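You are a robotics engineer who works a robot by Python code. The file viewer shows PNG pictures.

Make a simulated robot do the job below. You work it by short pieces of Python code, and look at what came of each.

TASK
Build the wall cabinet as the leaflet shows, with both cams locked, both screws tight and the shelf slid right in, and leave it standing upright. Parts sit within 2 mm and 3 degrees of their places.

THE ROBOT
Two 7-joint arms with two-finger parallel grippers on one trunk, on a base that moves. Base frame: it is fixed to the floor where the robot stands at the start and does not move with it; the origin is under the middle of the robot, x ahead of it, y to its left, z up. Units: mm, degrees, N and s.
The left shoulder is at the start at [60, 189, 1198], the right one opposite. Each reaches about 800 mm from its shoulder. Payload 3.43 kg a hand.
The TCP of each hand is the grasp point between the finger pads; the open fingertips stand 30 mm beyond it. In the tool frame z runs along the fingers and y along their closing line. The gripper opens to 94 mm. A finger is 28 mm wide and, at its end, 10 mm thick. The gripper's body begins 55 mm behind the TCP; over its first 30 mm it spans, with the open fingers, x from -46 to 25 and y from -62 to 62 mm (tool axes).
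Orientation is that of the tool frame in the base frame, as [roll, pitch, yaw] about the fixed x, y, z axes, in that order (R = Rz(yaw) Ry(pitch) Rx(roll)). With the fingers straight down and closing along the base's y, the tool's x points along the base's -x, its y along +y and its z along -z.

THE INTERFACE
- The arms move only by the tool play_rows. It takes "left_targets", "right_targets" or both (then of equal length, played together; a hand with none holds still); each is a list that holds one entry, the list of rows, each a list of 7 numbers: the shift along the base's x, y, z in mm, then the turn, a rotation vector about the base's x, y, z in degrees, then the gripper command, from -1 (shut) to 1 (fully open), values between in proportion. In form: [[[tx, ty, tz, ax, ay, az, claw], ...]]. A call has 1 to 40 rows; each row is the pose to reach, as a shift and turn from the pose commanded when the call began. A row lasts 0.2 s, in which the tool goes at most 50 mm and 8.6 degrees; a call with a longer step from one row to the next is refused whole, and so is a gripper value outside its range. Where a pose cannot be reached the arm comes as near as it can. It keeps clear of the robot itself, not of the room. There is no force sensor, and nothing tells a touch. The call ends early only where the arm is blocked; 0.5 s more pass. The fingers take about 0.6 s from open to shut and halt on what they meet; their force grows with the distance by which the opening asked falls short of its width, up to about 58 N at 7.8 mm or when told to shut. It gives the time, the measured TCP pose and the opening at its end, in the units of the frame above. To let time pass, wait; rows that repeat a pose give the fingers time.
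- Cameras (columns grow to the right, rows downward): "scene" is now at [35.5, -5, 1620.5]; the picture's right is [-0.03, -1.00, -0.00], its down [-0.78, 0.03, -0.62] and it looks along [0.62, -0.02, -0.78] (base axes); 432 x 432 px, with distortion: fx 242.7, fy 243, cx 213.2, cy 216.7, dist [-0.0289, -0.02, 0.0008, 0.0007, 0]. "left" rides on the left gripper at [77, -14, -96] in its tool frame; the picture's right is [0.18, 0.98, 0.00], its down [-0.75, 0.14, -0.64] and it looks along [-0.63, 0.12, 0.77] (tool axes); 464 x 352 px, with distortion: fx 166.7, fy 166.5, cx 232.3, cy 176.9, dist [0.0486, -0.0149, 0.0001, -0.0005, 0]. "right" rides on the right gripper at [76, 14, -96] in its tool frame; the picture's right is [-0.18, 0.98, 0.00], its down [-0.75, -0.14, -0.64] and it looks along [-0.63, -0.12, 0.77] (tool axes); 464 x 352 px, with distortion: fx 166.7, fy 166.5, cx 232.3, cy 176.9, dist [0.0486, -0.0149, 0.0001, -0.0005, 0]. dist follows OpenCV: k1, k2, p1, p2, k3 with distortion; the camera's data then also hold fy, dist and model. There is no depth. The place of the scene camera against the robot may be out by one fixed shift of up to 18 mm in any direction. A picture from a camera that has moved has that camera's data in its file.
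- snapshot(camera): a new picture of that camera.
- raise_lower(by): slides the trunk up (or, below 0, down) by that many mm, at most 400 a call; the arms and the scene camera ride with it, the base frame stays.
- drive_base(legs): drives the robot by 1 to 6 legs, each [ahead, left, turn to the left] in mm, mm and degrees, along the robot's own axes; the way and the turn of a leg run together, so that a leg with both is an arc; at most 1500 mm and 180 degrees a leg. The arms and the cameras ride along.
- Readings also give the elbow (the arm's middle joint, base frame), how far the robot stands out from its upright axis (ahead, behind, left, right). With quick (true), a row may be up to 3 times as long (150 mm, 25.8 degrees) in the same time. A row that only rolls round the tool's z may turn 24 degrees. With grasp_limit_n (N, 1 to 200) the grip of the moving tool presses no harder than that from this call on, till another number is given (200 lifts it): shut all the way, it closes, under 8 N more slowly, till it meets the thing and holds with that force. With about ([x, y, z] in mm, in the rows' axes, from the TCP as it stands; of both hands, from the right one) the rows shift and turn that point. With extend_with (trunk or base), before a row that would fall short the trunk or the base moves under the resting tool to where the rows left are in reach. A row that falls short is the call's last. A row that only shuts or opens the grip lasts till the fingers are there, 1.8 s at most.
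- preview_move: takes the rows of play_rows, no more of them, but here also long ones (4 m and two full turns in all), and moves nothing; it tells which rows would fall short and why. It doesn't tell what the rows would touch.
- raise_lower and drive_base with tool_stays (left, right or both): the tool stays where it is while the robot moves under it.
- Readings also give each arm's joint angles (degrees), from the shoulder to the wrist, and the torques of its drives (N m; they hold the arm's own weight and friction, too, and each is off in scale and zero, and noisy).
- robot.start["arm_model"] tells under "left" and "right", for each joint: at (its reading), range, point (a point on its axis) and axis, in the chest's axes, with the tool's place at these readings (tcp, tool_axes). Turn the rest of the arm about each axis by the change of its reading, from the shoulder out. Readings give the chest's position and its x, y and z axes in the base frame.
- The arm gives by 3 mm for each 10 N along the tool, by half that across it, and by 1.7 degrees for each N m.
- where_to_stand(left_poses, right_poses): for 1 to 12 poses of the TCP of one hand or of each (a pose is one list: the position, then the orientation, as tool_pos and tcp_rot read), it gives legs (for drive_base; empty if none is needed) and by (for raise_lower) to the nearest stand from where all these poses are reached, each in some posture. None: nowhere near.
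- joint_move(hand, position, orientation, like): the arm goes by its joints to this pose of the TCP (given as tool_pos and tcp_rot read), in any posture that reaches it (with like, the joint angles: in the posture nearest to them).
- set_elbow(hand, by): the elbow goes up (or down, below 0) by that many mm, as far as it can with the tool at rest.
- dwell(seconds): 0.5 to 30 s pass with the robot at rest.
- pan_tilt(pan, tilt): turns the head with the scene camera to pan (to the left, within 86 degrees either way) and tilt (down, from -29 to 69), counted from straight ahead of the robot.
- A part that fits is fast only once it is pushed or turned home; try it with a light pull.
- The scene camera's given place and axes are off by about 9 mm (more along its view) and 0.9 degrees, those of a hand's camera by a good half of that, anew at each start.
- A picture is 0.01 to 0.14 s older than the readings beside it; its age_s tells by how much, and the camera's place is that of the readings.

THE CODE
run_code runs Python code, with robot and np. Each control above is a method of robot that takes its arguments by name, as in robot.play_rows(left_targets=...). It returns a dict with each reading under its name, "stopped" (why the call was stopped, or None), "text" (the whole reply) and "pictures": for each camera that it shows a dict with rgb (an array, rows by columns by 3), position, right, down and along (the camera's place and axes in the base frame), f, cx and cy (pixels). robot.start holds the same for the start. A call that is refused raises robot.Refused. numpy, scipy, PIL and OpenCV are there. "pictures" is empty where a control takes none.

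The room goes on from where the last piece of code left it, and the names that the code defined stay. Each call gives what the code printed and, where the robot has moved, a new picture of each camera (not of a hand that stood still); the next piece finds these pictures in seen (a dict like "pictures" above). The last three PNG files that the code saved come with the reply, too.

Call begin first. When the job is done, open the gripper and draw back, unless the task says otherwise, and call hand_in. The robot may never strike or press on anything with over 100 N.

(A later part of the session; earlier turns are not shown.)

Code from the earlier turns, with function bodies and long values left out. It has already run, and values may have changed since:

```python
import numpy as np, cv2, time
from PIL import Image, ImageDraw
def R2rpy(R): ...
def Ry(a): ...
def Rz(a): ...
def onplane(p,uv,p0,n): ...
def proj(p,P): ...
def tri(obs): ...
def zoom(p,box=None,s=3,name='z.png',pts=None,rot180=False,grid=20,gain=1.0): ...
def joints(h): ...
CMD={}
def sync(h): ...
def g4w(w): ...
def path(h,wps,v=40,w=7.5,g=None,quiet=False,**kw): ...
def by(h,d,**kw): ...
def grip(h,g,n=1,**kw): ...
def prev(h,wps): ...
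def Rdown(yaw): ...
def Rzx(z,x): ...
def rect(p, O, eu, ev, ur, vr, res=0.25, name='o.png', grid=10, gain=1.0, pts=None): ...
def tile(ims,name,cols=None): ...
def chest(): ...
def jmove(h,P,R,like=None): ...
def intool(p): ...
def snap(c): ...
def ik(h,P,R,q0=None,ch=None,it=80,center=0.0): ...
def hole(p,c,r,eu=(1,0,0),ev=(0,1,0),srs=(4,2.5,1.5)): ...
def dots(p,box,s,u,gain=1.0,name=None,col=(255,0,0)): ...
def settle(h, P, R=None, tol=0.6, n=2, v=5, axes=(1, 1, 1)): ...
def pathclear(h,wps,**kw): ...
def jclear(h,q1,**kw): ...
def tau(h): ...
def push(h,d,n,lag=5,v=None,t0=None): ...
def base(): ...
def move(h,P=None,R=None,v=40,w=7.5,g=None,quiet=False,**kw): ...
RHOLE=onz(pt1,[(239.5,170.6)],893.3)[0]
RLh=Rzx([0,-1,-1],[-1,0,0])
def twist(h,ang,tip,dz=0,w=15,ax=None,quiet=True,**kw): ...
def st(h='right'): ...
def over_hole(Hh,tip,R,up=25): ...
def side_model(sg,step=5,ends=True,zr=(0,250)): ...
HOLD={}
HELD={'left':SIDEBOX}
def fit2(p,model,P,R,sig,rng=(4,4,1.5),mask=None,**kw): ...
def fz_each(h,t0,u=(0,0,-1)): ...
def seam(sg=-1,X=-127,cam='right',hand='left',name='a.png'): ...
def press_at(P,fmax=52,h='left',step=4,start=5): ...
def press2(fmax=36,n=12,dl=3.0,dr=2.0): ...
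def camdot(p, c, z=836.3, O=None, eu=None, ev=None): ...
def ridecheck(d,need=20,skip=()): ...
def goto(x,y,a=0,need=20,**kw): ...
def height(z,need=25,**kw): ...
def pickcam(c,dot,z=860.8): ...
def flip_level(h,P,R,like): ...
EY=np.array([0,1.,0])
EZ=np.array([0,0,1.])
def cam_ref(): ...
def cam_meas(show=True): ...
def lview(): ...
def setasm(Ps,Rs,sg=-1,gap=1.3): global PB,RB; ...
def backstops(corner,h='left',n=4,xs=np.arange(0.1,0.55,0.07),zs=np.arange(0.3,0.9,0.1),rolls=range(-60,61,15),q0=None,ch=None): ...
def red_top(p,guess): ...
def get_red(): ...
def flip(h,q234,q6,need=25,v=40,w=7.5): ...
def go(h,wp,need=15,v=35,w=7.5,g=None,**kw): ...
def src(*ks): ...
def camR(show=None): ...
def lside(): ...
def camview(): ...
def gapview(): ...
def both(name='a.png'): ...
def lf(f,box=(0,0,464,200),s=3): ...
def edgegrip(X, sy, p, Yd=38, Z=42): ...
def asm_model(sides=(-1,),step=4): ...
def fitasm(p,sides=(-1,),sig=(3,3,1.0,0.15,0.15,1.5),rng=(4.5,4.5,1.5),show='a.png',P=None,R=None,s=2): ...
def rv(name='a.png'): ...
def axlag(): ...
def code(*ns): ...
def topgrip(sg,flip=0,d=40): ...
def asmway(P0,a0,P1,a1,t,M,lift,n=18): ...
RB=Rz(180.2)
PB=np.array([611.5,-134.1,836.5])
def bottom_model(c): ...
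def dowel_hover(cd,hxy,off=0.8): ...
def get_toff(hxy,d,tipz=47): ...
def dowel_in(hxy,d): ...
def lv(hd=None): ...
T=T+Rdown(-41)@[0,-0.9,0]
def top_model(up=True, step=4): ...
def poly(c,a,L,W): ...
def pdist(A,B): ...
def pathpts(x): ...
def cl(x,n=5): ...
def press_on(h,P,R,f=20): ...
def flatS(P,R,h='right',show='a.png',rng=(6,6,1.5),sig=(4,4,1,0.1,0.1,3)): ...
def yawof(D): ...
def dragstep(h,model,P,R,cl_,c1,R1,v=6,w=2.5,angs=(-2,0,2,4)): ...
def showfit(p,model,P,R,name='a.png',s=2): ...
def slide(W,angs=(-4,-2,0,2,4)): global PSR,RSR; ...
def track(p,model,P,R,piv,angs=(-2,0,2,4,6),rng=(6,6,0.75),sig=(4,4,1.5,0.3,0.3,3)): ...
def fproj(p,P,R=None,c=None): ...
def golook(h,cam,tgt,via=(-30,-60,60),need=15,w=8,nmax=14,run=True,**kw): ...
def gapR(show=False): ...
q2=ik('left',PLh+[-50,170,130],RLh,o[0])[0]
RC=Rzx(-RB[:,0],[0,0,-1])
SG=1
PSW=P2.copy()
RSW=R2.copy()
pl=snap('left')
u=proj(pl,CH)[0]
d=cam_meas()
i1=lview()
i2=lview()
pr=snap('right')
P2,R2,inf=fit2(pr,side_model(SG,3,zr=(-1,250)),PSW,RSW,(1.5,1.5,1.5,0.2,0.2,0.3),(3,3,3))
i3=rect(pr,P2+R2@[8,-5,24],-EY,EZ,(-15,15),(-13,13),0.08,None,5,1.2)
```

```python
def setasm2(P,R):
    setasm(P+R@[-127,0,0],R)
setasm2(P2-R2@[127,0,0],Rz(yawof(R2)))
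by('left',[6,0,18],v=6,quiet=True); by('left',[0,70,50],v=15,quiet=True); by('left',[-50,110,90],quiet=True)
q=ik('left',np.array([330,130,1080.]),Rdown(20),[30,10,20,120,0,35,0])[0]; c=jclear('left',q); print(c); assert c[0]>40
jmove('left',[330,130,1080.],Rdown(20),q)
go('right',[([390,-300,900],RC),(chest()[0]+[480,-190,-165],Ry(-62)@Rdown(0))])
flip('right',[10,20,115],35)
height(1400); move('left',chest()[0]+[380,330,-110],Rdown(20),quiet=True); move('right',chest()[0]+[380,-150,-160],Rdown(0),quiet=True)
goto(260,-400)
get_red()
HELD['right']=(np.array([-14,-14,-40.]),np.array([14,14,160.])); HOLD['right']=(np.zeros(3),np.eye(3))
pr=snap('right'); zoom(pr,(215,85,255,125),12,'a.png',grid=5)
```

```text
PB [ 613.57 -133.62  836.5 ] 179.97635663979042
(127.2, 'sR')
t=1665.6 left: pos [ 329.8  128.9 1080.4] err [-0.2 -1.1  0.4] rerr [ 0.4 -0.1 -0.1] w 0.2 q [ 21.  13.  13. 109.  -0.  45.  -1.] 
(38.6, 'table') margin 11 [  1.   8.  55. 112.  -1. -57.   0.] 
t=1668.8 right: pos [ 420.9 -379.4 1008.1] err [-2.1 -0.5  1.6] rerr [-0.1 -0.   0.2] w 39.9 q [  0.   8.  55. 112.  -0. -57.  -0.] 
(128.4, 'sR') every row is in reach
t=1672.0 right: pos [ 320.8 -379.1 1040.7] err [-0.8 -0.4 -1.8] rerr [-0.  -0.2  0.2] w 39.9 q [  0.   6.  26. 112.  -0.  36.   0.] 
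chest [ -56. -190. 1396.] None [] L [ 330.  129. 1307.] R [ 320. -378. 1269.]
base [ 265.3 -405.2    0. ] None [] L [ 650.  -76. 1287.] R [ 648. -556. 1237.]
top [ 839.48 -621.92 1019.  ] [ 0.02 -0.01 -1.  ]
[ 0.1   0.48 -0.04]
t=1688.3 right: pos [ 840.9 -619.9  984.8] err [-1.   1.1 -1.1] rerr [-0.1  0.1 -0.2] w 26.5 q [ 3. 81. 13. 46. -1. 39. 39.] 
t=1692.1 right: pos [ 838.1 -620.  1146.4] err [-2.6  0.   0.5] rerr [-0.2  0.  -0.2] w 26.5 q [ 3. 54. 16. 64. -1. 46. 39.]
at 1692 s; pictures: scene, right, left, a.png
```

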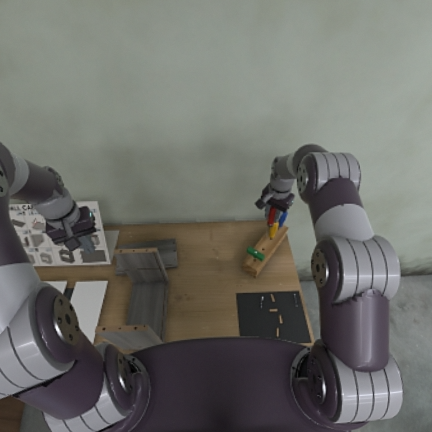

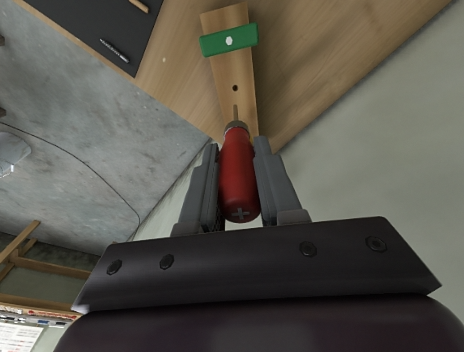

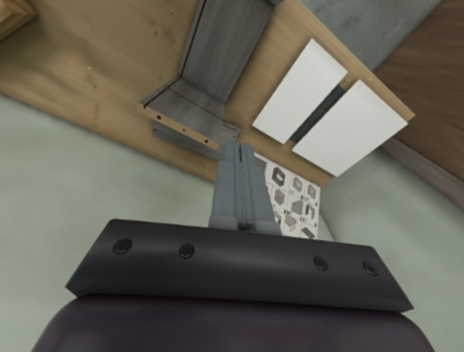

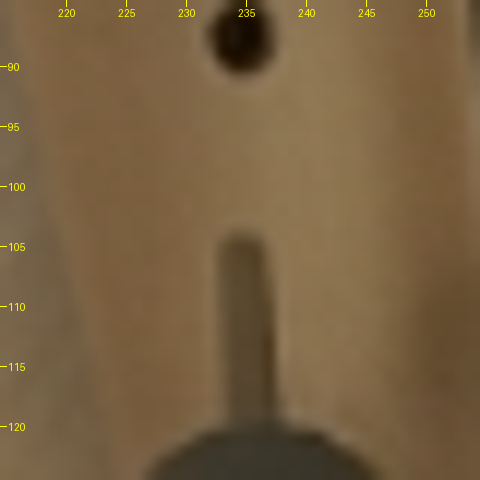

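```python
TIP=onplane(intool(pr),[(234.5,103.4)],[0,0,159],[0,0,1])[0]; print(TIP)
by('right',[-30,0,28],v=15,quiet=True); move('right',[650,-580,1230],Rdown(0),quiet=True)
move('left',chest()[0]+[380,400,-110],Rdown(40),quiet=True)
goto(-115,-58,-40); height(1140)
flip('right',[12,54,112],-64)
aC=-RB[:,0]; RCs=Rzx(aC,[0,0,-1]); CH=PB+RB@[136,-5,25.5]
go('right',[(CH-aC*230+[0,-100,20],RCs),(CH-aC*190,RCs)])
PLv=np.array([468,8,895.]); q2=ik('left',PLv+[-40,90,110],RLh,[60,54,9,74,-135,-89,132])[0]; c=jclear('left',q2); print(q2.round(),c); assert c[0]>40
jmove('left',PLv+[-40,90,110],RLh,q2); go('left',[(PLv,RLh)])
move('right',CH-aC*174,v=8,quiet=True)
pl=snap('left'); pr=snap('right'); T=pr['tp']+pr['tR']@TIP; u=proj(pl,CH)[0]
tile([dots(pl,(u[0]-30,u[1]-35,u[0]+30,u[1]+25),10,proj(pl,[T,CH]),1.3),dots(pr,(210,80,260,130),12,proj(pr,[T,CH]),1.0)],'a.png')
```

```text
[  1.35   0.19 159.  ]
base [-114.8  -51.2  -38.2] None [] L [ 431.   29. 1287.] R [  77. -424. 1230.]
chest [-113.  -49. 1141.] None [] L [ 431.   30. 1030.] R [  77. -425.  975.]
(185.8, 'table') every row is in reach
t=1708.3 right: pos [ 162.2 -481.   976.1] err [ 1.5 -1.  -0.8] rerr [-0.1  0.   0.1] w 26.4 q [ -4.   9.  58. 109.   1. -62.   3.] 
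(29.1, 'table') margin 16 [-60.  53.  65.  62.  22. -90.   0.] 
t=1711.5 right: pos [ 289.4 -127.5  861.3] err [ 1.8  1.  -0.7] rerr [-0.3 -0.1  0.2] w 26.4 q [-60.  53.  64.  62.  22. -90.  -0.] 
[  64.   34.   16.   95. -136.  -67.  125.] (27.3, 'sR')
Traceback (most recent call last):
  File "code261", line 8, in <module>
    PLv=np.array([468,8,895.]); q2=ik('left',PLv+[-40,90,110],RLh,[60,54,9,74,-135,-89,132])[0]; c=jclear('left',q2); print(q2.round(),c); assert c[0]>40
                                                                                                                                                  ^^^^^^^
AssertionError
at 1712 s; pictures: scene, right, left
```

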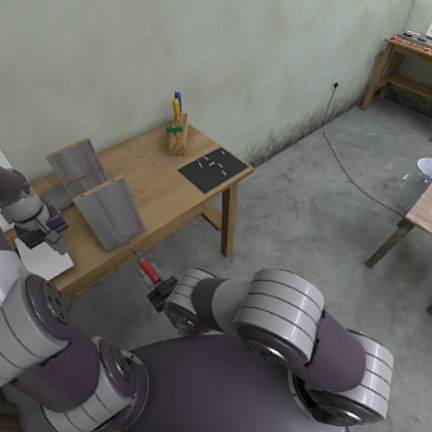

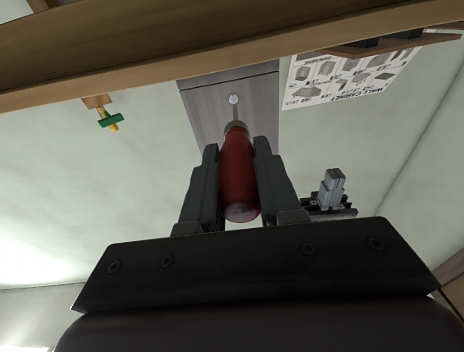

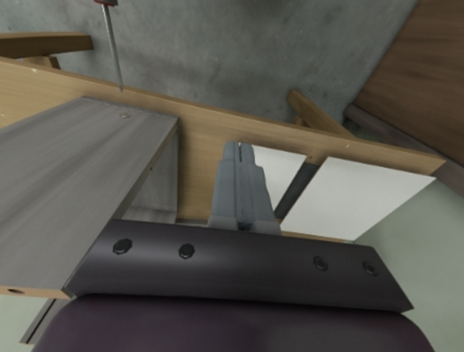

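```python
move('right',CH-aC*174,v=8,quiet=True)
pl=snap('left'); pr=snap('right'); T=pr['tp']+pr['tR']@TIP; u=proj(pl,CH)[0]
tile([dots(pl,(u[0]-25,u[1]-30,u[0]+25,u[1]+20),12,proj(pl,[T,CH]),1.3),dots(pr,(210,80,260,130),12,proj(pr,[T,CH]),1.0)],'a.png')
```

```text
at 1712 s; pictures: scene, right, a.png
```

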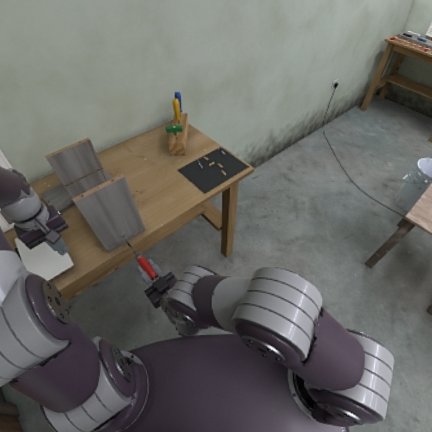

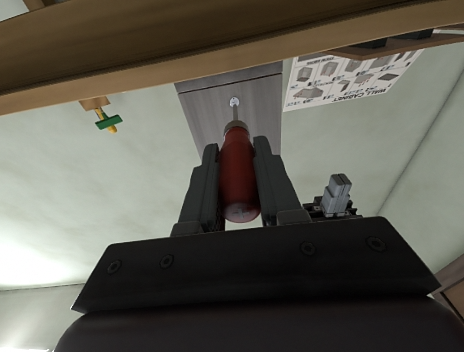

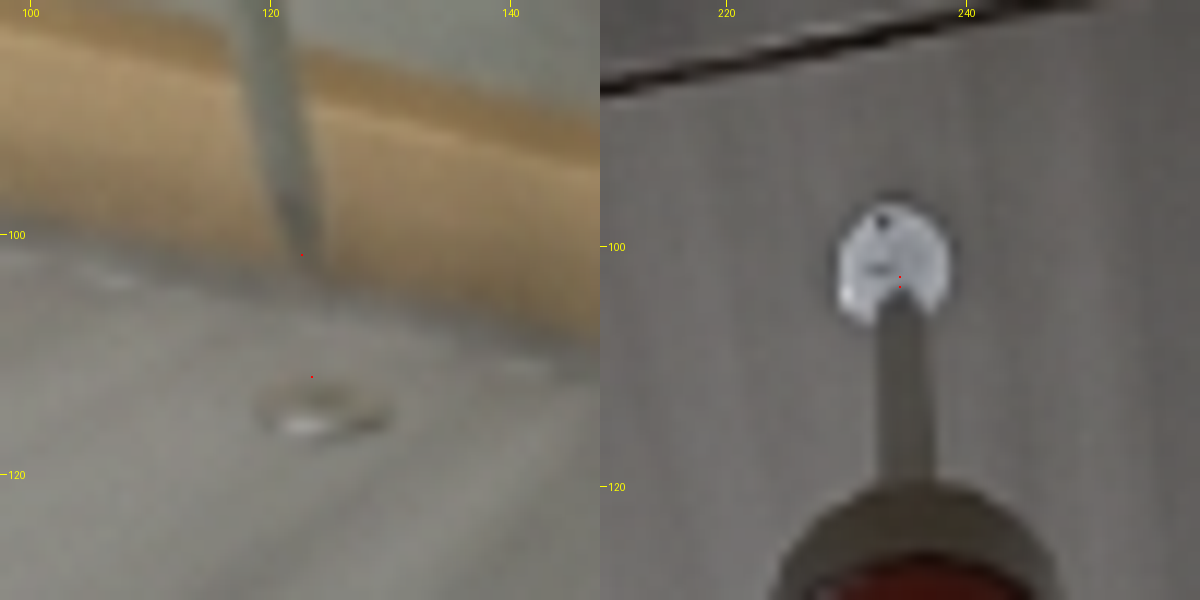

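```python
tipP,e1=tri([(pl,(123.5,103.8)),(pr,(234.5,103.5))]); camP,e2=tri([(pl,(124.5,114.2)),(pr,(233.9,101.6))]); print(tipP,e1,camP,e2,camP-tipP)
print('TIP',pr['tR'].T@(tipP-pr['tp']),TIP); TIP=pr['tR'].T@(tipP-pr['tp']); CF=camP.copy()
PG,RG=edgegrip(127,-1,17,47,55); zG=RG[:,2]
move('left',[400,130,1040],Rdown(20),quiet=True)
Pa=PG-zG*150+[-20,0,90]; q2=ik('left',Pa,RG,[68,28,49,68,-110,-84,-146])[0]; c=jclear('left',q2); print(q2.round(),c); assert c[0]>40
jmove('left',Pa,RG,q2)
wp=[(PG-zG*110+[0,0,25],RG),(PG-zG*75,RG)]
c=pathclear('left',wp+[(PG,RG)],w=40,fingers=False); t=prev('left',wp+[(PG,RG)]); print(c,t); assert c[0][0]>6 and t.startswith('every')
path('left',wp,g=g4w(44),v=25)
pl=snap('left'); P2,R2=fitasm(pl,sides=(-1,1),s=2); print('TCP in cab',R2.T@(pl['tp']+pl['tR'][:,2]*75-P2))
```

```text
[ 466.3  -127.98  859.72] [array([-0.41, -0.08]), array([ 0.28, -0.22])] [ 481.25 -128.85  861.27] [array([-0.46, -0.08]), array([ 0.31, -0.24])] [14.95 -0.87  1.55]
TIP [  0.7    0.52 161.51] [  1.35   0.19 159.  ]
[  63.   35.   44.   60. -120.  -92. -144.] (79.9, 'sR')
t=1716.5 left: pos [ 467.3   58.2 1024.4] err [ 0.6  1.3 -1. ] rerr [-0.1 -0.1 -0.1] w 0.2 q [  63.   36.   35.   68. -120.  -92. -144.] 
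((12.8, 'white'), 'ikerr', 0.0, 'margin', 20, array([  45.,   53.,   40.,   60., -103.,  -78., -152.])) every row is in reach
t=1718.1 left: pos [487.5 -15.5 913. ] err [ 0.9 -0.7 -0.4] rerr [-0.1  0.1 -0.2] w 44.4 q [  54.   52.   38.   60. -112.  -83. -150.] 
asm [ 617.4 -132.6  834.8] [  -0.09    0.13 -179.67] 251 / 259 0.14 [0.1  0.28 0.31]
TCP in cab [130.19 -46.42  56.53]
at 1718 s; pictures: scene, right, left, a.png
```

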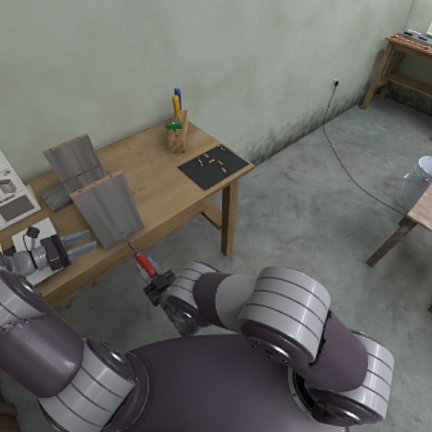

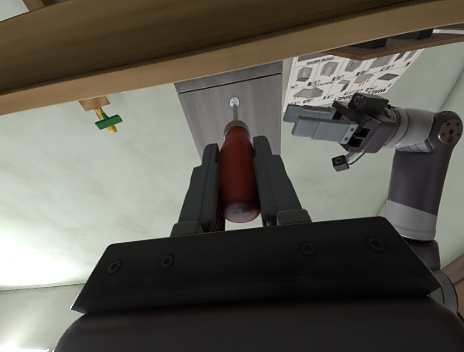

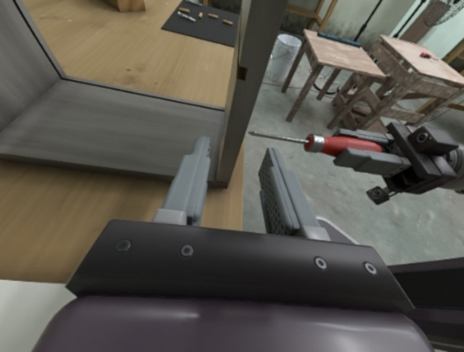

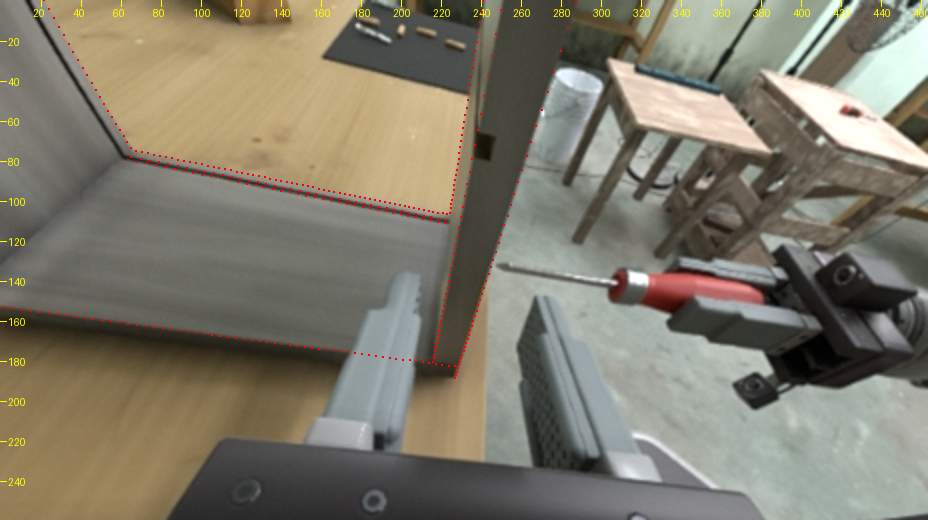

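```python
pgroove=(pl,P2,R2)
rect(pl,P2+R2@[127,-75,125],R2[:,0],EZ,(-14,14),(-12,14),0.06,'b.png',2,1.8)
move('left',PG+[3.2,0,0],RG,v=12,quiet=True); print(settle('left',PG+[3.9,0,0]))
grip('left',-1,grasp_limit_n=200)
eyW=np.cross(EZ,aC); RW=np.array([aC,eyW,EZ]).T
def camR(show=None):
    pr=snap('right'); c,rr,e=hole(pr,CF,7.2,eyW,EZ,srs=(3,2,1.5)); T=pr['tp']+pr['tR']@TIP
    print('cam-CF',(RW.T@(c-CF)).round(2),round(rr,2),'cam-tip',(RW.T@(c-T)).round(2)); return c,T,pr
def rv(name='a.png'):
    c,T,pr=camR(); v=proj(pr,c)[0]
    tile([dots(pr,(v[0]-16,v[1]-16,v[0]+16,v[1]+16),14,proj(pr,[T,c]),1.3),rect(pr,c,-eyW,EZ,(-14,14),(-14,14),0.0625,None,0,1.3)],name); return c,T,pr
def camview():
    pr=snap('right'); T=pr['tp']+pr['tR']@TIP; c=T-aC*2.5
    return rect(pr,c,-eyW,EZ,(-14,14),(-14,14),0.1,None,0,1.3), pr
c,T,pr=camR(); by('right',c-T-aC*4.5,v=4,quiet=True); c,T,pr=camR()
for i in range(3):
    d=RW.T@(c-T)
    if np.linalg.norm(d[1:])<0.6: break
    by('right',RW@[0,0.55*d[1],0.55*d[2]],v=1,quiet=True); c,T,pr=camR()
c,T,pr=rv()
```

```text
[ 0.02 -0.41  0.93]
t=1721.4 left: pos [489.7 -86.6 892. ] err [-0.6  0.5 -0.4] rerr [-0.2  0.1 -0.2] w 20.5 q [  45.   54.   39.   59. -104.  -78. -151.] 
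cam-CF [-0.   -0.3   0.39] 7.0 cam-tip [15.26 -1.44  1.78]
cam-CF [ 0.   -0.45  0.85] 7.07 cam-tip [ 4.26 -0.29  0.19]
cam-CF [ 0.   -0.46  0.84] 7.08 cam-tip [ 4.26 -0.3   0.18]
at 1722 s; pictures: scene, right, left, b.png, a.png
```

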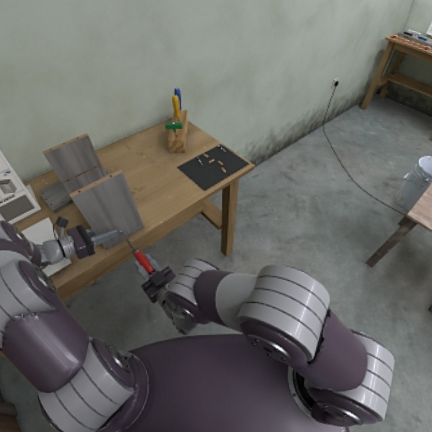

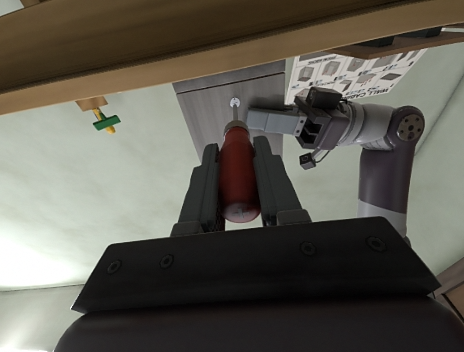

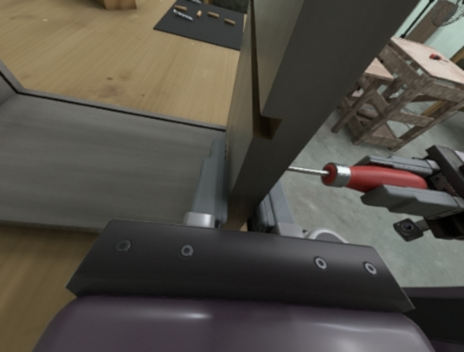

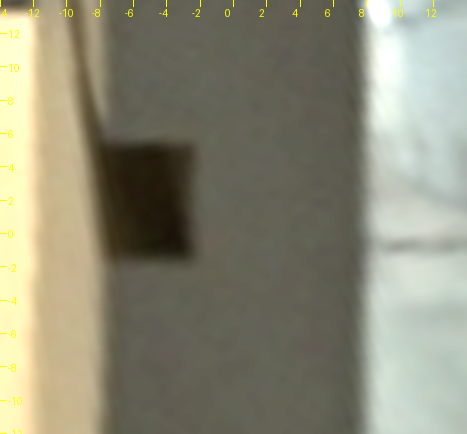

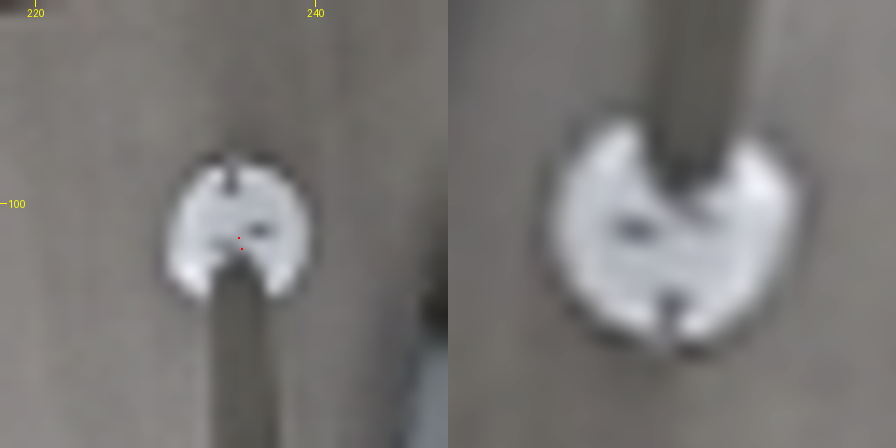

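```python
t0=tau('right'); push('right',aC*1.5,10,lag=3.2,t0=t0); ims=[camview()[0]]; st()
for k in range(8):
    twist('right',20,TIP,0,w=8); st(); ims.append(camview()[0])
    l=axlag()
    if l<4.5: by('right',aC*min(4.5-l,1.5),quiet=True)
    if abs(tau('right')[6])>0.75: break
tile(ims,'a.png',5)
```

```text
cmd 1.5 went 1.7 lag -1.3 pos [ 317.2 -130.3  862.1] F [ 1.  1. -2.] w 26.4
cmd 3.0 went 2.8 lag -0.9 pos [ 318.2 -129.6  862.6] F [ 2.  1. -1.] w 26.4
cmd 4.5 went 4.0 lag -0.6 pos [ 319.5 -130.5  861.8] F [ 2.  1. -3.] w 26.4
cmd 6.0 went 4.9 lag -0.1 pos [ 320.4 -129.9  863.7] F [ 1.  1. -0.] w 26.4
cmd 7.5 went 8.1 lag -1.7 pos [ 323.6 -129.8  863.8] F [ 6. -2. -2.] w 26.4
cmd 9.0 went 7.5 lag 0.3 pos [ 323.  -131.4  863.7] F [ 3. -1.  3.] w 26.4
cmd 10.5 went 8.6 lag 0.7 pos [ 324.1 -131.   863.1] F [ 8. -2. -1.] w 26.4
cmd 12.0 went 9.8 lag 1.0 pos [ 325.3 -130.   862.2] F [11. -2. -2.] w 26.4
cmd 13.5 went 9.8 lag 2.6 pos [ 325.3 -131.5  861.4] F [11. -2. -2.] w 26.4
cmd 15.0 went 10.8 lag 3.1 pos [ 326.2 -130.4  863.3] F [13. -0. -4.] w 26.4
tip [ 487.7 -128.6  862.7] lag [ 3.1 -0.9  0.3] j7 -2.1 tau7 -0.02 w 26.4 rerr 0.3
tip [ 488.1 -128.6  861. ] lag [ 2.7 -0.9  2.1] j7 17.8 tau7 0.1 w 26.4 rerr 0.2
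tip [ 489.5 -128.5  861.5] lag [ 2.9 -1.   1.6] j7 37.8 tau7 0.09 w 26.4 rerr 0.0
tip [ 491.8 -129.   862.7] lag [ 2.1 -0.5  0.4] j7 57.2 tau7 0.12 w 26.4 rerr 0.3
tip [ 491.1 -129.4  861.5] lag [ 4.2 -0.1  1.6] j7 77.2 tau7 0.11 w 26.4 rerr 0.2
tip [ 491.9 -129.4  862.2] lag [ 3.7 -0.1  0.9] j7 97.0 tau7 0.09 w 26.4 rerr 0.4
tip [ 491.4 -129.5  861.4] lag [5.  0.  1.6] j7 117.2 tau7 0.1 w 26.4 rerr 0.0
tip [ 491.9 -129.7  861.5] lag [4.5 0.2 1.6] j7 136.8 tau7 0.12 w 26.4 rerr 0.2
tip [ 491.9 -129.6  860.7] lag [4.5 0.1 2.4] j7 156.9 tau7 0.09 w 26.4 rerr 0.2
at 1740 s; pictures: scene, right, left, a.png
```

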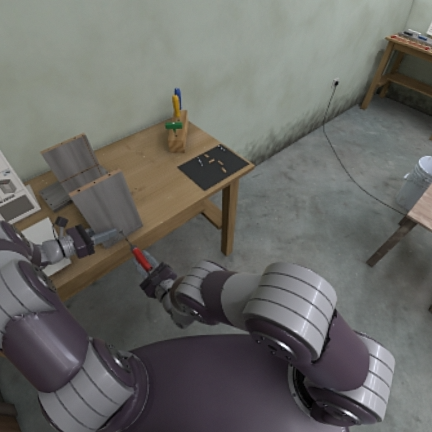

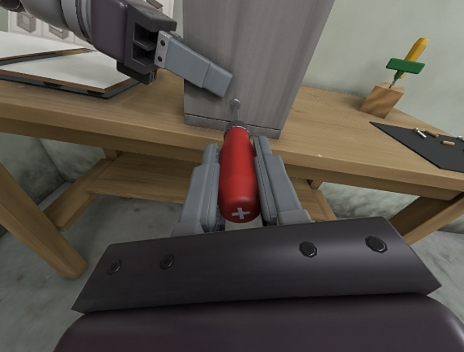

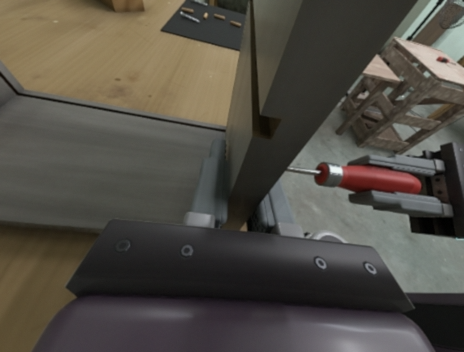

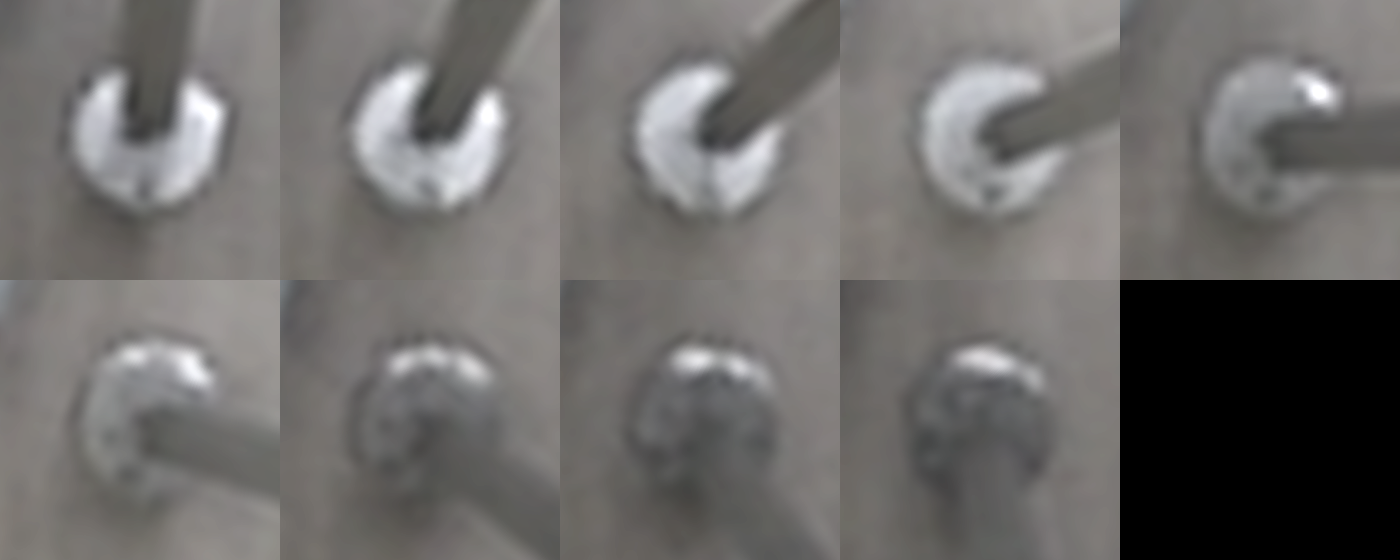

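```python
twist('right',-175,TIP,0,w=18); st(); ims=[camview()[0]]
by('right',[0,0,-1],quiet=True)
try:
    for a in (20,20,15,15,10,8,6,5,4,4,4,3,3):
        twist('right',a,TIP,0,w=6); st(); ims.append(camview()[0])
        l=axlag(); tq=abs(tau('right')[6]); want=5 if tq<0.3 else 7
        if l<want: by('right',aC*min(want-l,1.5),quiet=True)
        if tq>0.8: break
except RuntimeError: pass
tile(ims,'a.png',5)
```

```text
tip [ 492.4 -129.7  861.8] lag [4.1 0.2 1.3] j7 -16.9 tau7 -0.01 w 26.4 rerr -0.0
tip [ 492.  -129.5  862.1] lag [ 4.4 -0.  -0. ] j7 2.5 tau7 0.09 w 26.4 rerr 0.4
tip [ 492.3 -129.3  862.2] lag [ 4.7 -0.2 -0.2] j7 22.4 tau7 0.14 w 26.4 rerr 0.2
tip [ 492.4 -129.1  862. ] lag [ 4.9 -0.3  0.1] j7 36.9 tau7 0.43 w 26.4 rerr 0.7
tip [ 493.3 -128.4  861.4] lag [ 5.4 -1.1  0.6] j7 51.7 tau7 0.51 w 26.4 rerr 0.8
tip [ 494.2 -128.9  861.6] lag [ 6.1 -0.6  0.5] j7 61.7 tau7 0.43 w 26.4 rerr 0.8
tip [ 494.2 -127.9  861.1] lag [ 7.  -1.6  1. ] j7 69.7 tau7 0.39 w 26.4 rerr 0.6
tip [ 494.2 -129.2  861.8] lag [ 7.  -0.3  0.3] j7 75.7 tau7 0.49 w 26.4 rerr 0.6
tip [ 493.9 -130.   862.4] lag [ 7.3  0.5 -0.4] j7 80.5 tau7 0.5 w 26.4 rerr 0.8
tip [ 494.7 -129.4  862.3] lag [ 6.5 -0.1 -0.2] j7 84.6 tau7 0.51 w 26.4 rerr 0.6
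tip [ 495.1 -129.9  861.7] lag [6.6 0.4 0.4] j7 88.1 tau7 0.67 w 26.4 rerr 1.2
tip [ 495.7 -128.7  862.5] lag [ 6.4 -0.8 -0.4] j7 91.6 tau7 0.97 w 26.4 rerr 1.6
at 1755 s; pictures: scene, right, a.png
```

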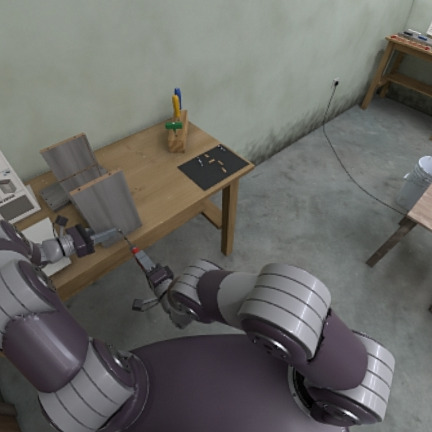

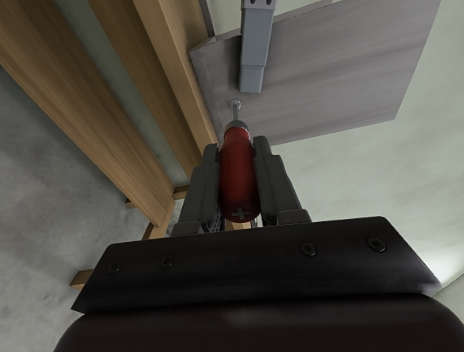

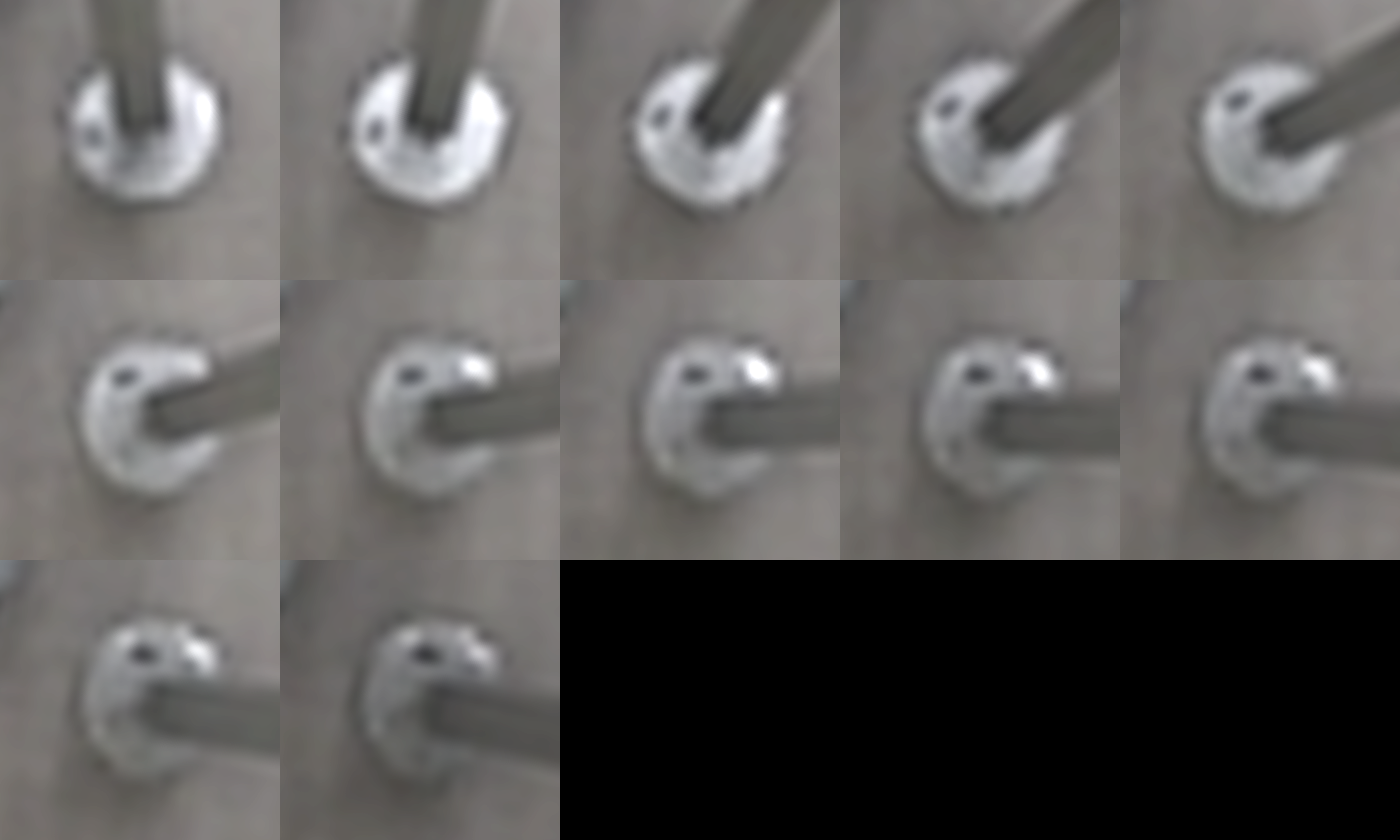

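```python
twist('right',-3,TIP,0,w=3); by('right',-aC*28,v=4,quiet=True); twist('right',55-joints('right')[6],TIP,0,w=15)
pr=snap('right')
P2,R2,i2=fit2(pr,side_model(1,3,zr=(-1,250)),PB+RB@[127,0,0]+[6,0,0],RB,(3,3,1.5,0.2,0.2,2),(4.5,4.5,1.5)); print(P2,R2rpy(R2),i2)
CF=P2+R2@[8.3,-5,24]; c,T,pr=rv()
rect(pr,CF,-eyW,EZ,(-85,85),(-45,40),0.16,'c.png',0,1.3)
```

```text
[ 491.36 -133.54  836.48] [  -0.15    0.07 -179.12] {'n': 221, 'inl': 186, 'med': 0.09, 'sd': array([0.74, 0.1 , 0.11, 0.04, 0.17, 0.22])}
cam-CF [-0.   -0.77  1.8 ] 7.01 cam-tip [7.76 1.54 0.95]
at 1760 s; pictures: scene, right, left, a.png, c.png
```

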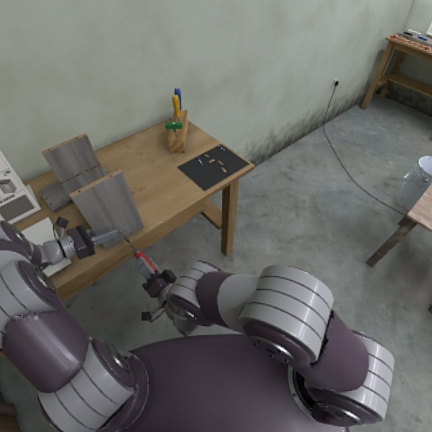

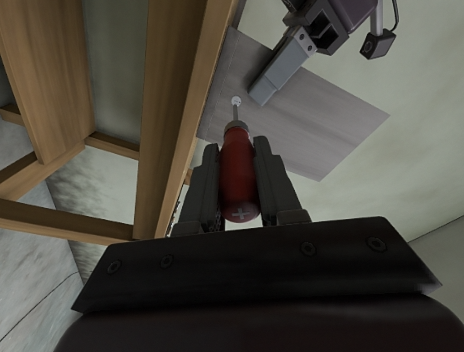

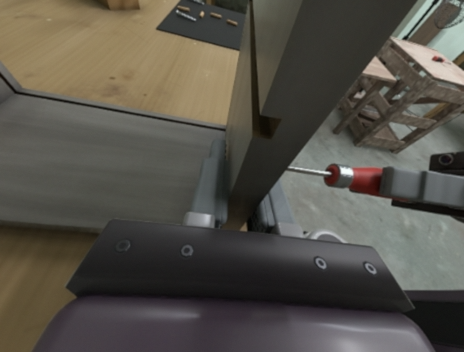

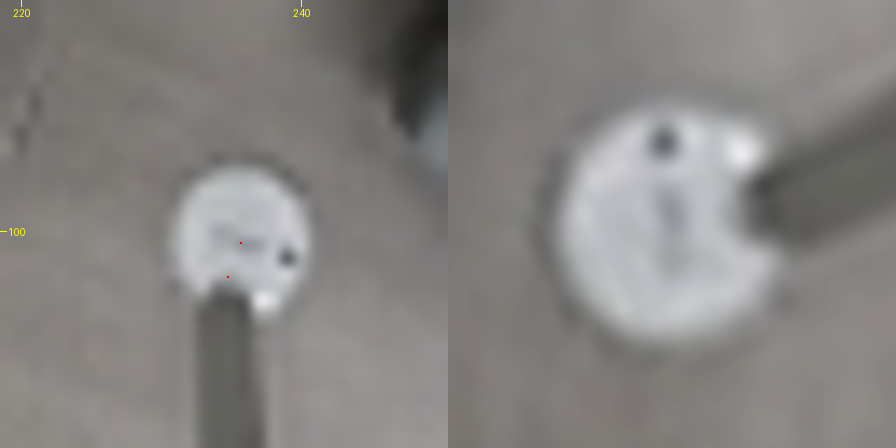

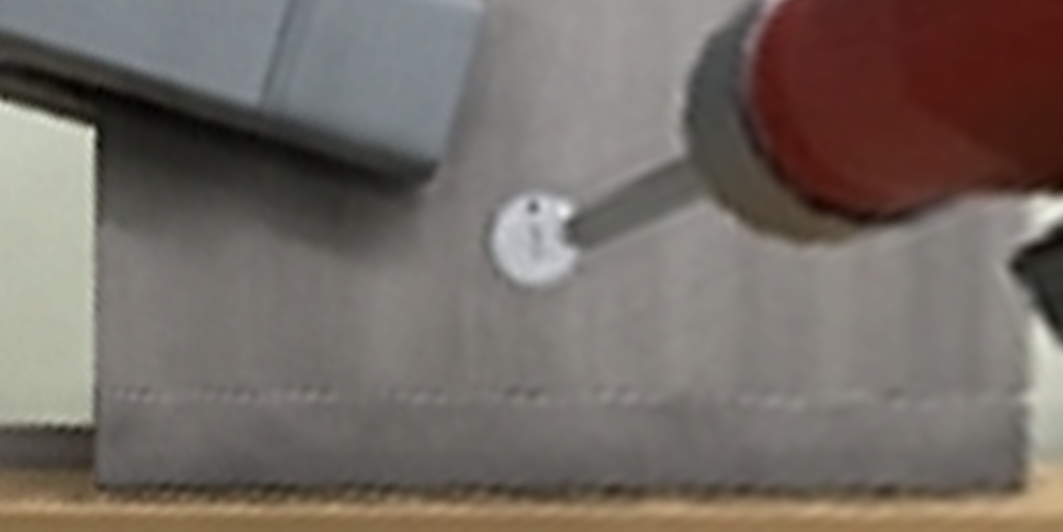

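```python
CF=c.copy()
for i in range(4):
    d=RW.T@(c-T)
    if np.linalg.norm(d[1:])<0.6 and d[0]<5: break
    by('right',RW@[0.8*(d[0]-4),0.55*d[1],0.55*d[2]],v=2,quiet=True); c,T,pr=camR()
t0=tau('right'); push('right',aC*1.5,12,lag=3.2,t0=t0); st(); ims=[]
for k in range(18):
    twist('right',5,TIP,0,w=4); st()
    if abs(tau('right')[6])>0.3: break
    if axlag()<4: by('right',aC*1.0,quiet=True)
push('right',aC*2,6,lag=6,t0=t0); ims=[camview()[0]]
try:
    for k in range(6):
        twist('right',2,TIP,0,w=2); st(); ims.append(camview()[0])
        if abs(tau('right')[6])>0.95: break
except RuntimeError: pass
tile(ims,'a.png',4)
```

```text
cam-CF [ 0.   -0.62 -0.48] 7.08 cam-tip [4.57 0.79 0.67]
cam-CF [-0.    0.68 -0.47] 6.69 cam-tip [ 4.61  0.12 -0.01]
cmd 1.5 went 1.5 lag -0.2 pos [ 318.4 -129.7  863.6] F [-0. -1.  2.] w 26.4
cmd 3.0 went 4.0 lag -1.2 pos [ 320.8 -128.6  864.1] F [-2. -3.  5.] w 26.4
cmd 4.5 went 4.6 lag -0.3 pos [ 321.4 -130.4  861.7] F [-0. -2.  2.] w 26.4
cmd 6.0 went 5.6 lag 0.2 pos [ 322.4 -130.3  862.1] F [-2. -1.  5.] w 26.4
cmd 7.5 went 6.1 lag 1.2 pos [ 323.  -128.4  862.4] F [-1. -3.  4.] w 26.4
cmd 9.0 went 8.0 lag 0.8 pos [ 324.9 -130.   861.9] F [ 2. -3.  7.] w 26.4
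cmd 10.5 went 8.5 lag 1.8 pos [ 325.3 -129.7  861.7] F [ 3. -1.  7.] w 26.4
cmd 12.0 went 8.8 lag 3.0 pos [ 325.6 -130.1  863.3] F [ 8. -3.  1.] w 26.4
cmd 13.5 went 9.6 lag 3.7 pos [ 326.5 -130.5  862.2] F [11. -4.  3.] w 26.4
tip [ 488.  -129.7  861.8] lag [3.7 1.5 1.1] j7 54.5 tau7 0.02 w 26.4 rerr 0.2
tip [ 488.3 -130.   861.3] lag [3.3 1.8 1.7] j7 59.4 tau7 0.08 w 26.4 rerr 0.3
tip [ 488.6 -129.5  861.1] lag [4.  1.2 1.8] j7 64.5 tau7 0.01 w 26.4 rerr 0.3
tip [ 488.3 -129.2  861.8] lag [4.4 1.  1.1] j7 69.3 tau7 0.06 w 26.4 rerr 0.4
tip [ 489.3 -129.3  860.2] lag [3.3 1.1 2.8] j7 74.4 tau7 0.09 w 26.4 rerr 0.1
tip [ 489.3 -130.   860.6] lag [4.4 1.8 2.4] j7 79.3 tau7 0.13 w 26.4 rerr 0.2
tip [ 490.  -130.3  860.3] lag [3.6 2.1 2.6] j7 84.2 tau7 0.14 w 26.4 rerr 0.2
tip [ 490.6 -129.9  861.4] lag [4.  1.6 1.5] j7 89.0 tau7 0.2 w 26.4 rerr 0.4
tip [ 490.8 -128.4  860.7] lag [4.9 0.1 2.3] j7 93.2 tau7 0.79 w 26.4 rerr 1.0
cmd 2.0 went 1.9 lag 5.0 pos [ 331.2 -129.4  862. ] F [14. -4.  2.] w 26.4
cmd 4.0 went 3.2 lag 5.7 pos [ 332.4 -129.5  861.6] F [14. -5.  8.] w 26.4
cmd 6.0 went 3.7 lag 7.2 pos [ 332.9 -129.5  860.6] F [16. -6.  8.] w 26.4
tip [ 494.6 -129.6  862.2] lag [7.  1.4 0.8] j7 94.7 tau7 1.07 w 26.4 rerr 1.4
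at 1778 s; pictures: scene, right, left, a.png
```

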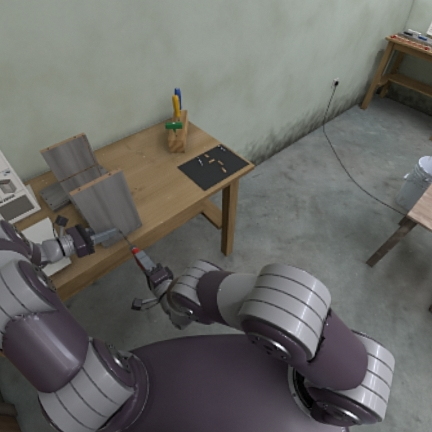

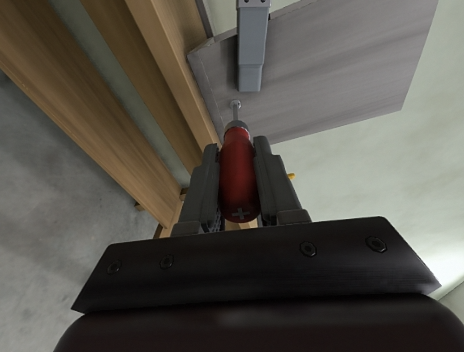

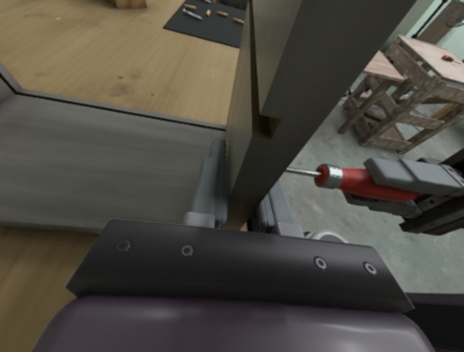

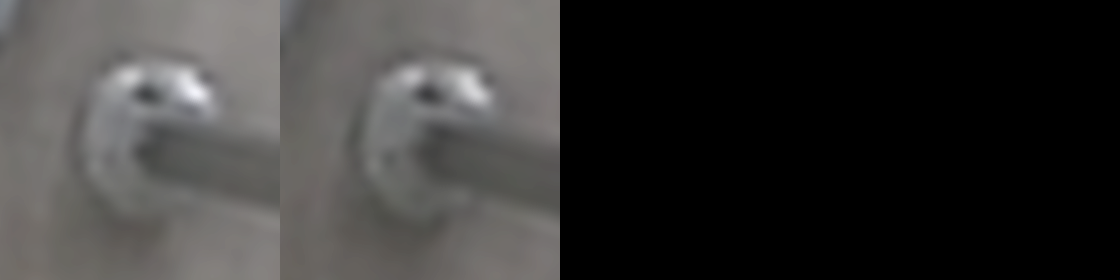

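```python
twist('right',-3,TIP,0,w=3); by('right',-aC*45,v=5,quiet=True); twist('right',-joints('right')[6],TIP,0,w=15)
sync('left'); by('left',[-3,45,1],v=5)
grip('left',g4w(44),3,quiet=True); zG=CMD['left'][1][:,2]
by('left',-zG*70,v=12,quiet=True)
PB=np.array([616,-87,836.5]); RB=Rz(180); pl=snap('left')
o=track(pl,asm_model((-1,1)),PB,RB,PB+[-127,0,0],(-2,-1,0,1,2)); P2,R2=fitasm(pl,sides=(-1,1),P=o[0],R=o[1]); setasm2(P2,R2)
rect(pl,P2+R2@[127,-75,10],R2[:,0],EZ,(-30,20),(-30,15),0.08,'b.png',5,1.8)
by('left',[-15,40,120],v=25,quiet=True)
```

```text
t=1786.1 left: pos [486.7 -42.9 891.6] err [-2.9 -2.1  0.6] rerr [-0.1  0.3 -0.9] w 20.5 q [  50.   54.   39.   58. -109.  -81. -152.] 
asm [611.8 -90.5 834.7] [ -0.11   0.08 179.33] 269 / 274 0.1 [0.09 0.26 0.31]
PB [611.8  -90.45 836.5 ] 179.33407688658485
at 1790 s; pictures: scene, right, left, a.png, b.png
```

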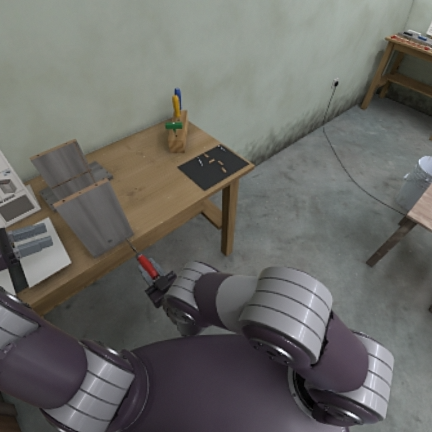

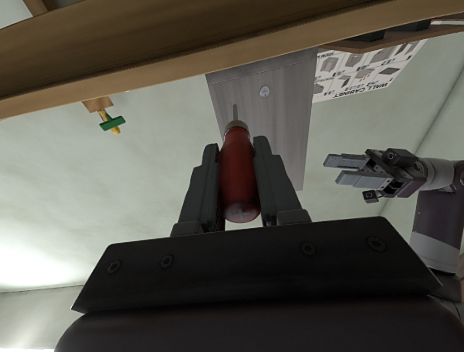

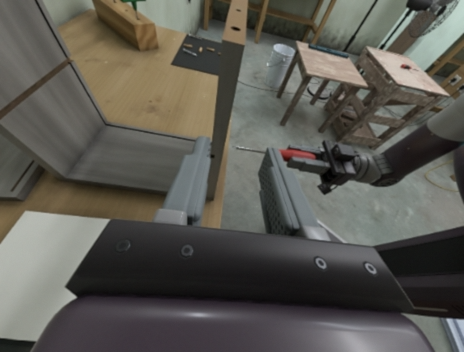

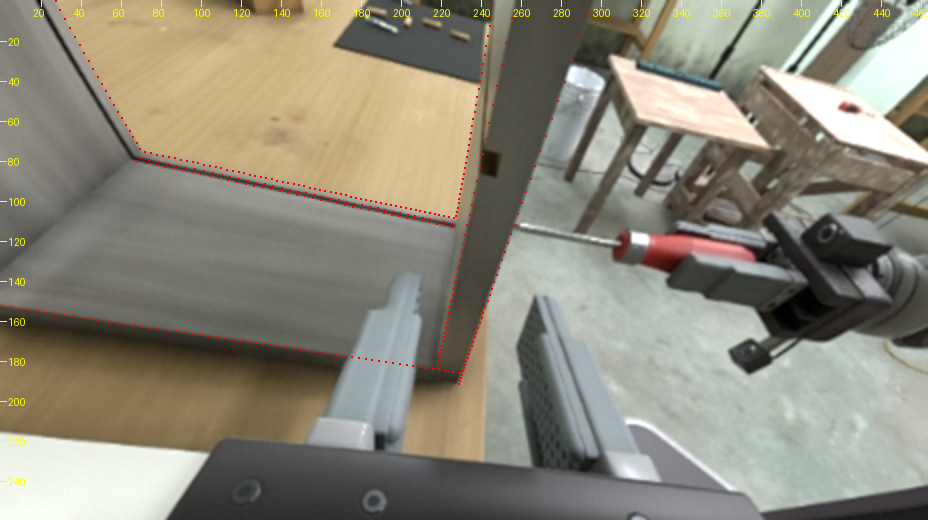

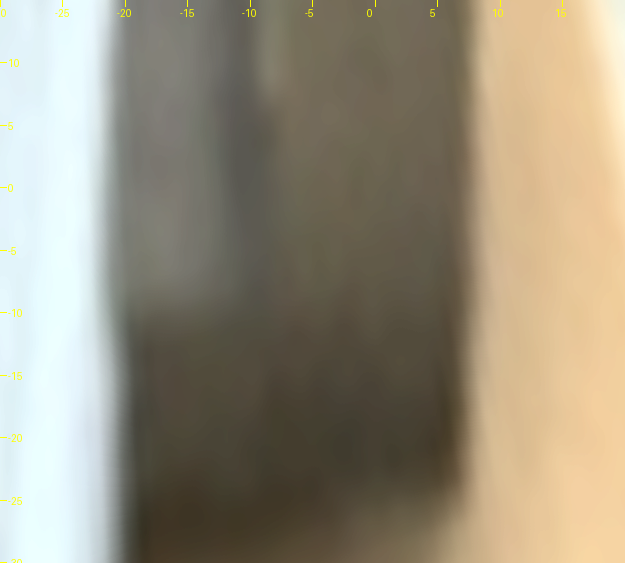

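```python
Rl=Rz(-40)@Ry(-65)@Rdown(0); Pl=chest()[0]+Rz(-40)@[450,-200,-120]
go('right',[(CMD['right'][0]+[-30,-100,20],None),(Pl,Rl)])
flip('right',[10,20,115],35)
by('left',[-40,50,30],quiet=True)
twist('left',-150,np.array([0,0,1.]),0,w=20)
q=ik('left',np.array([320,140,1050.]),Rdown(20),[60,10,20,120,0,35,0])[0]; c=jclear('left',q); print(q.round(),c); assert c[0]>50
jmove('left',[320,140,1050.],Rdown(20),q)
height(1400); b=base(); goto(b[0],b[1],0)
move('left',chest()[0]+[380,400,-110],Rdown(20),quiet=True); move('right',chest()[0]+[380,-189,-130],Rdown(0),quiet=True)
goto(260,-400)
move('right',[650,-580,1230],quiet=True)
c,T=over_hole(RHOLE,TIP,Rdown(-41))
```

```text
(25.8, 'sR') margin 15 [  6.  -3.  54. 123.  -4. -59.   1.] 
t=1794.4 right: pos [ 109.1 -492.8 1004.7] err [ 5.3 -2.9 -0.6] rerr [ 0.1 -0.2  0.1] w 26.4 q [  4.  -3.  54. 122.  -3. -58.   1.] 
(256.2, 'table') every row is in reach
t=1798.0 right: pos [  52.4 -453.1  992.9] err [ 1.5 -1.9 -1.7] rerr [-0.   0.1  0.2] w 26.4 q [  4.   9.  22. 114.  -0.  35.   1.] 
[ 54.  -1.  14. 123.  -0.  43.   4.] (92.0, 'sR')
t=1804.1 left: pos [ 319.   139.2 1051. ] err [-1.  -0.8  1. ] rerr [ 0.1 -0.1  0.1] w 44.2 q [ 55.  -0.  14. 123.  -0.  43.   4.] 
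chest [-114.  -50. 1397.] None [] L [ 319.  141. 1323.] R [  51. -453. 1267.]
base [-113.4  -51.1    0.3] None [] L [ 107.  370. 1324.] R [ 266. -260. 1268.]
base [ 259.4 -395.6    0.2] None [] L [ 641.    2. 1287.] R [ 643. -586. 1265.]
hole [ 841.79 -622.73  893.3 ] 5.012843449862793 0.11977141462196617 tip [ 840.88 -623.08  919.23]
at 1821 s; pictures: scene, right, left, a.png
```

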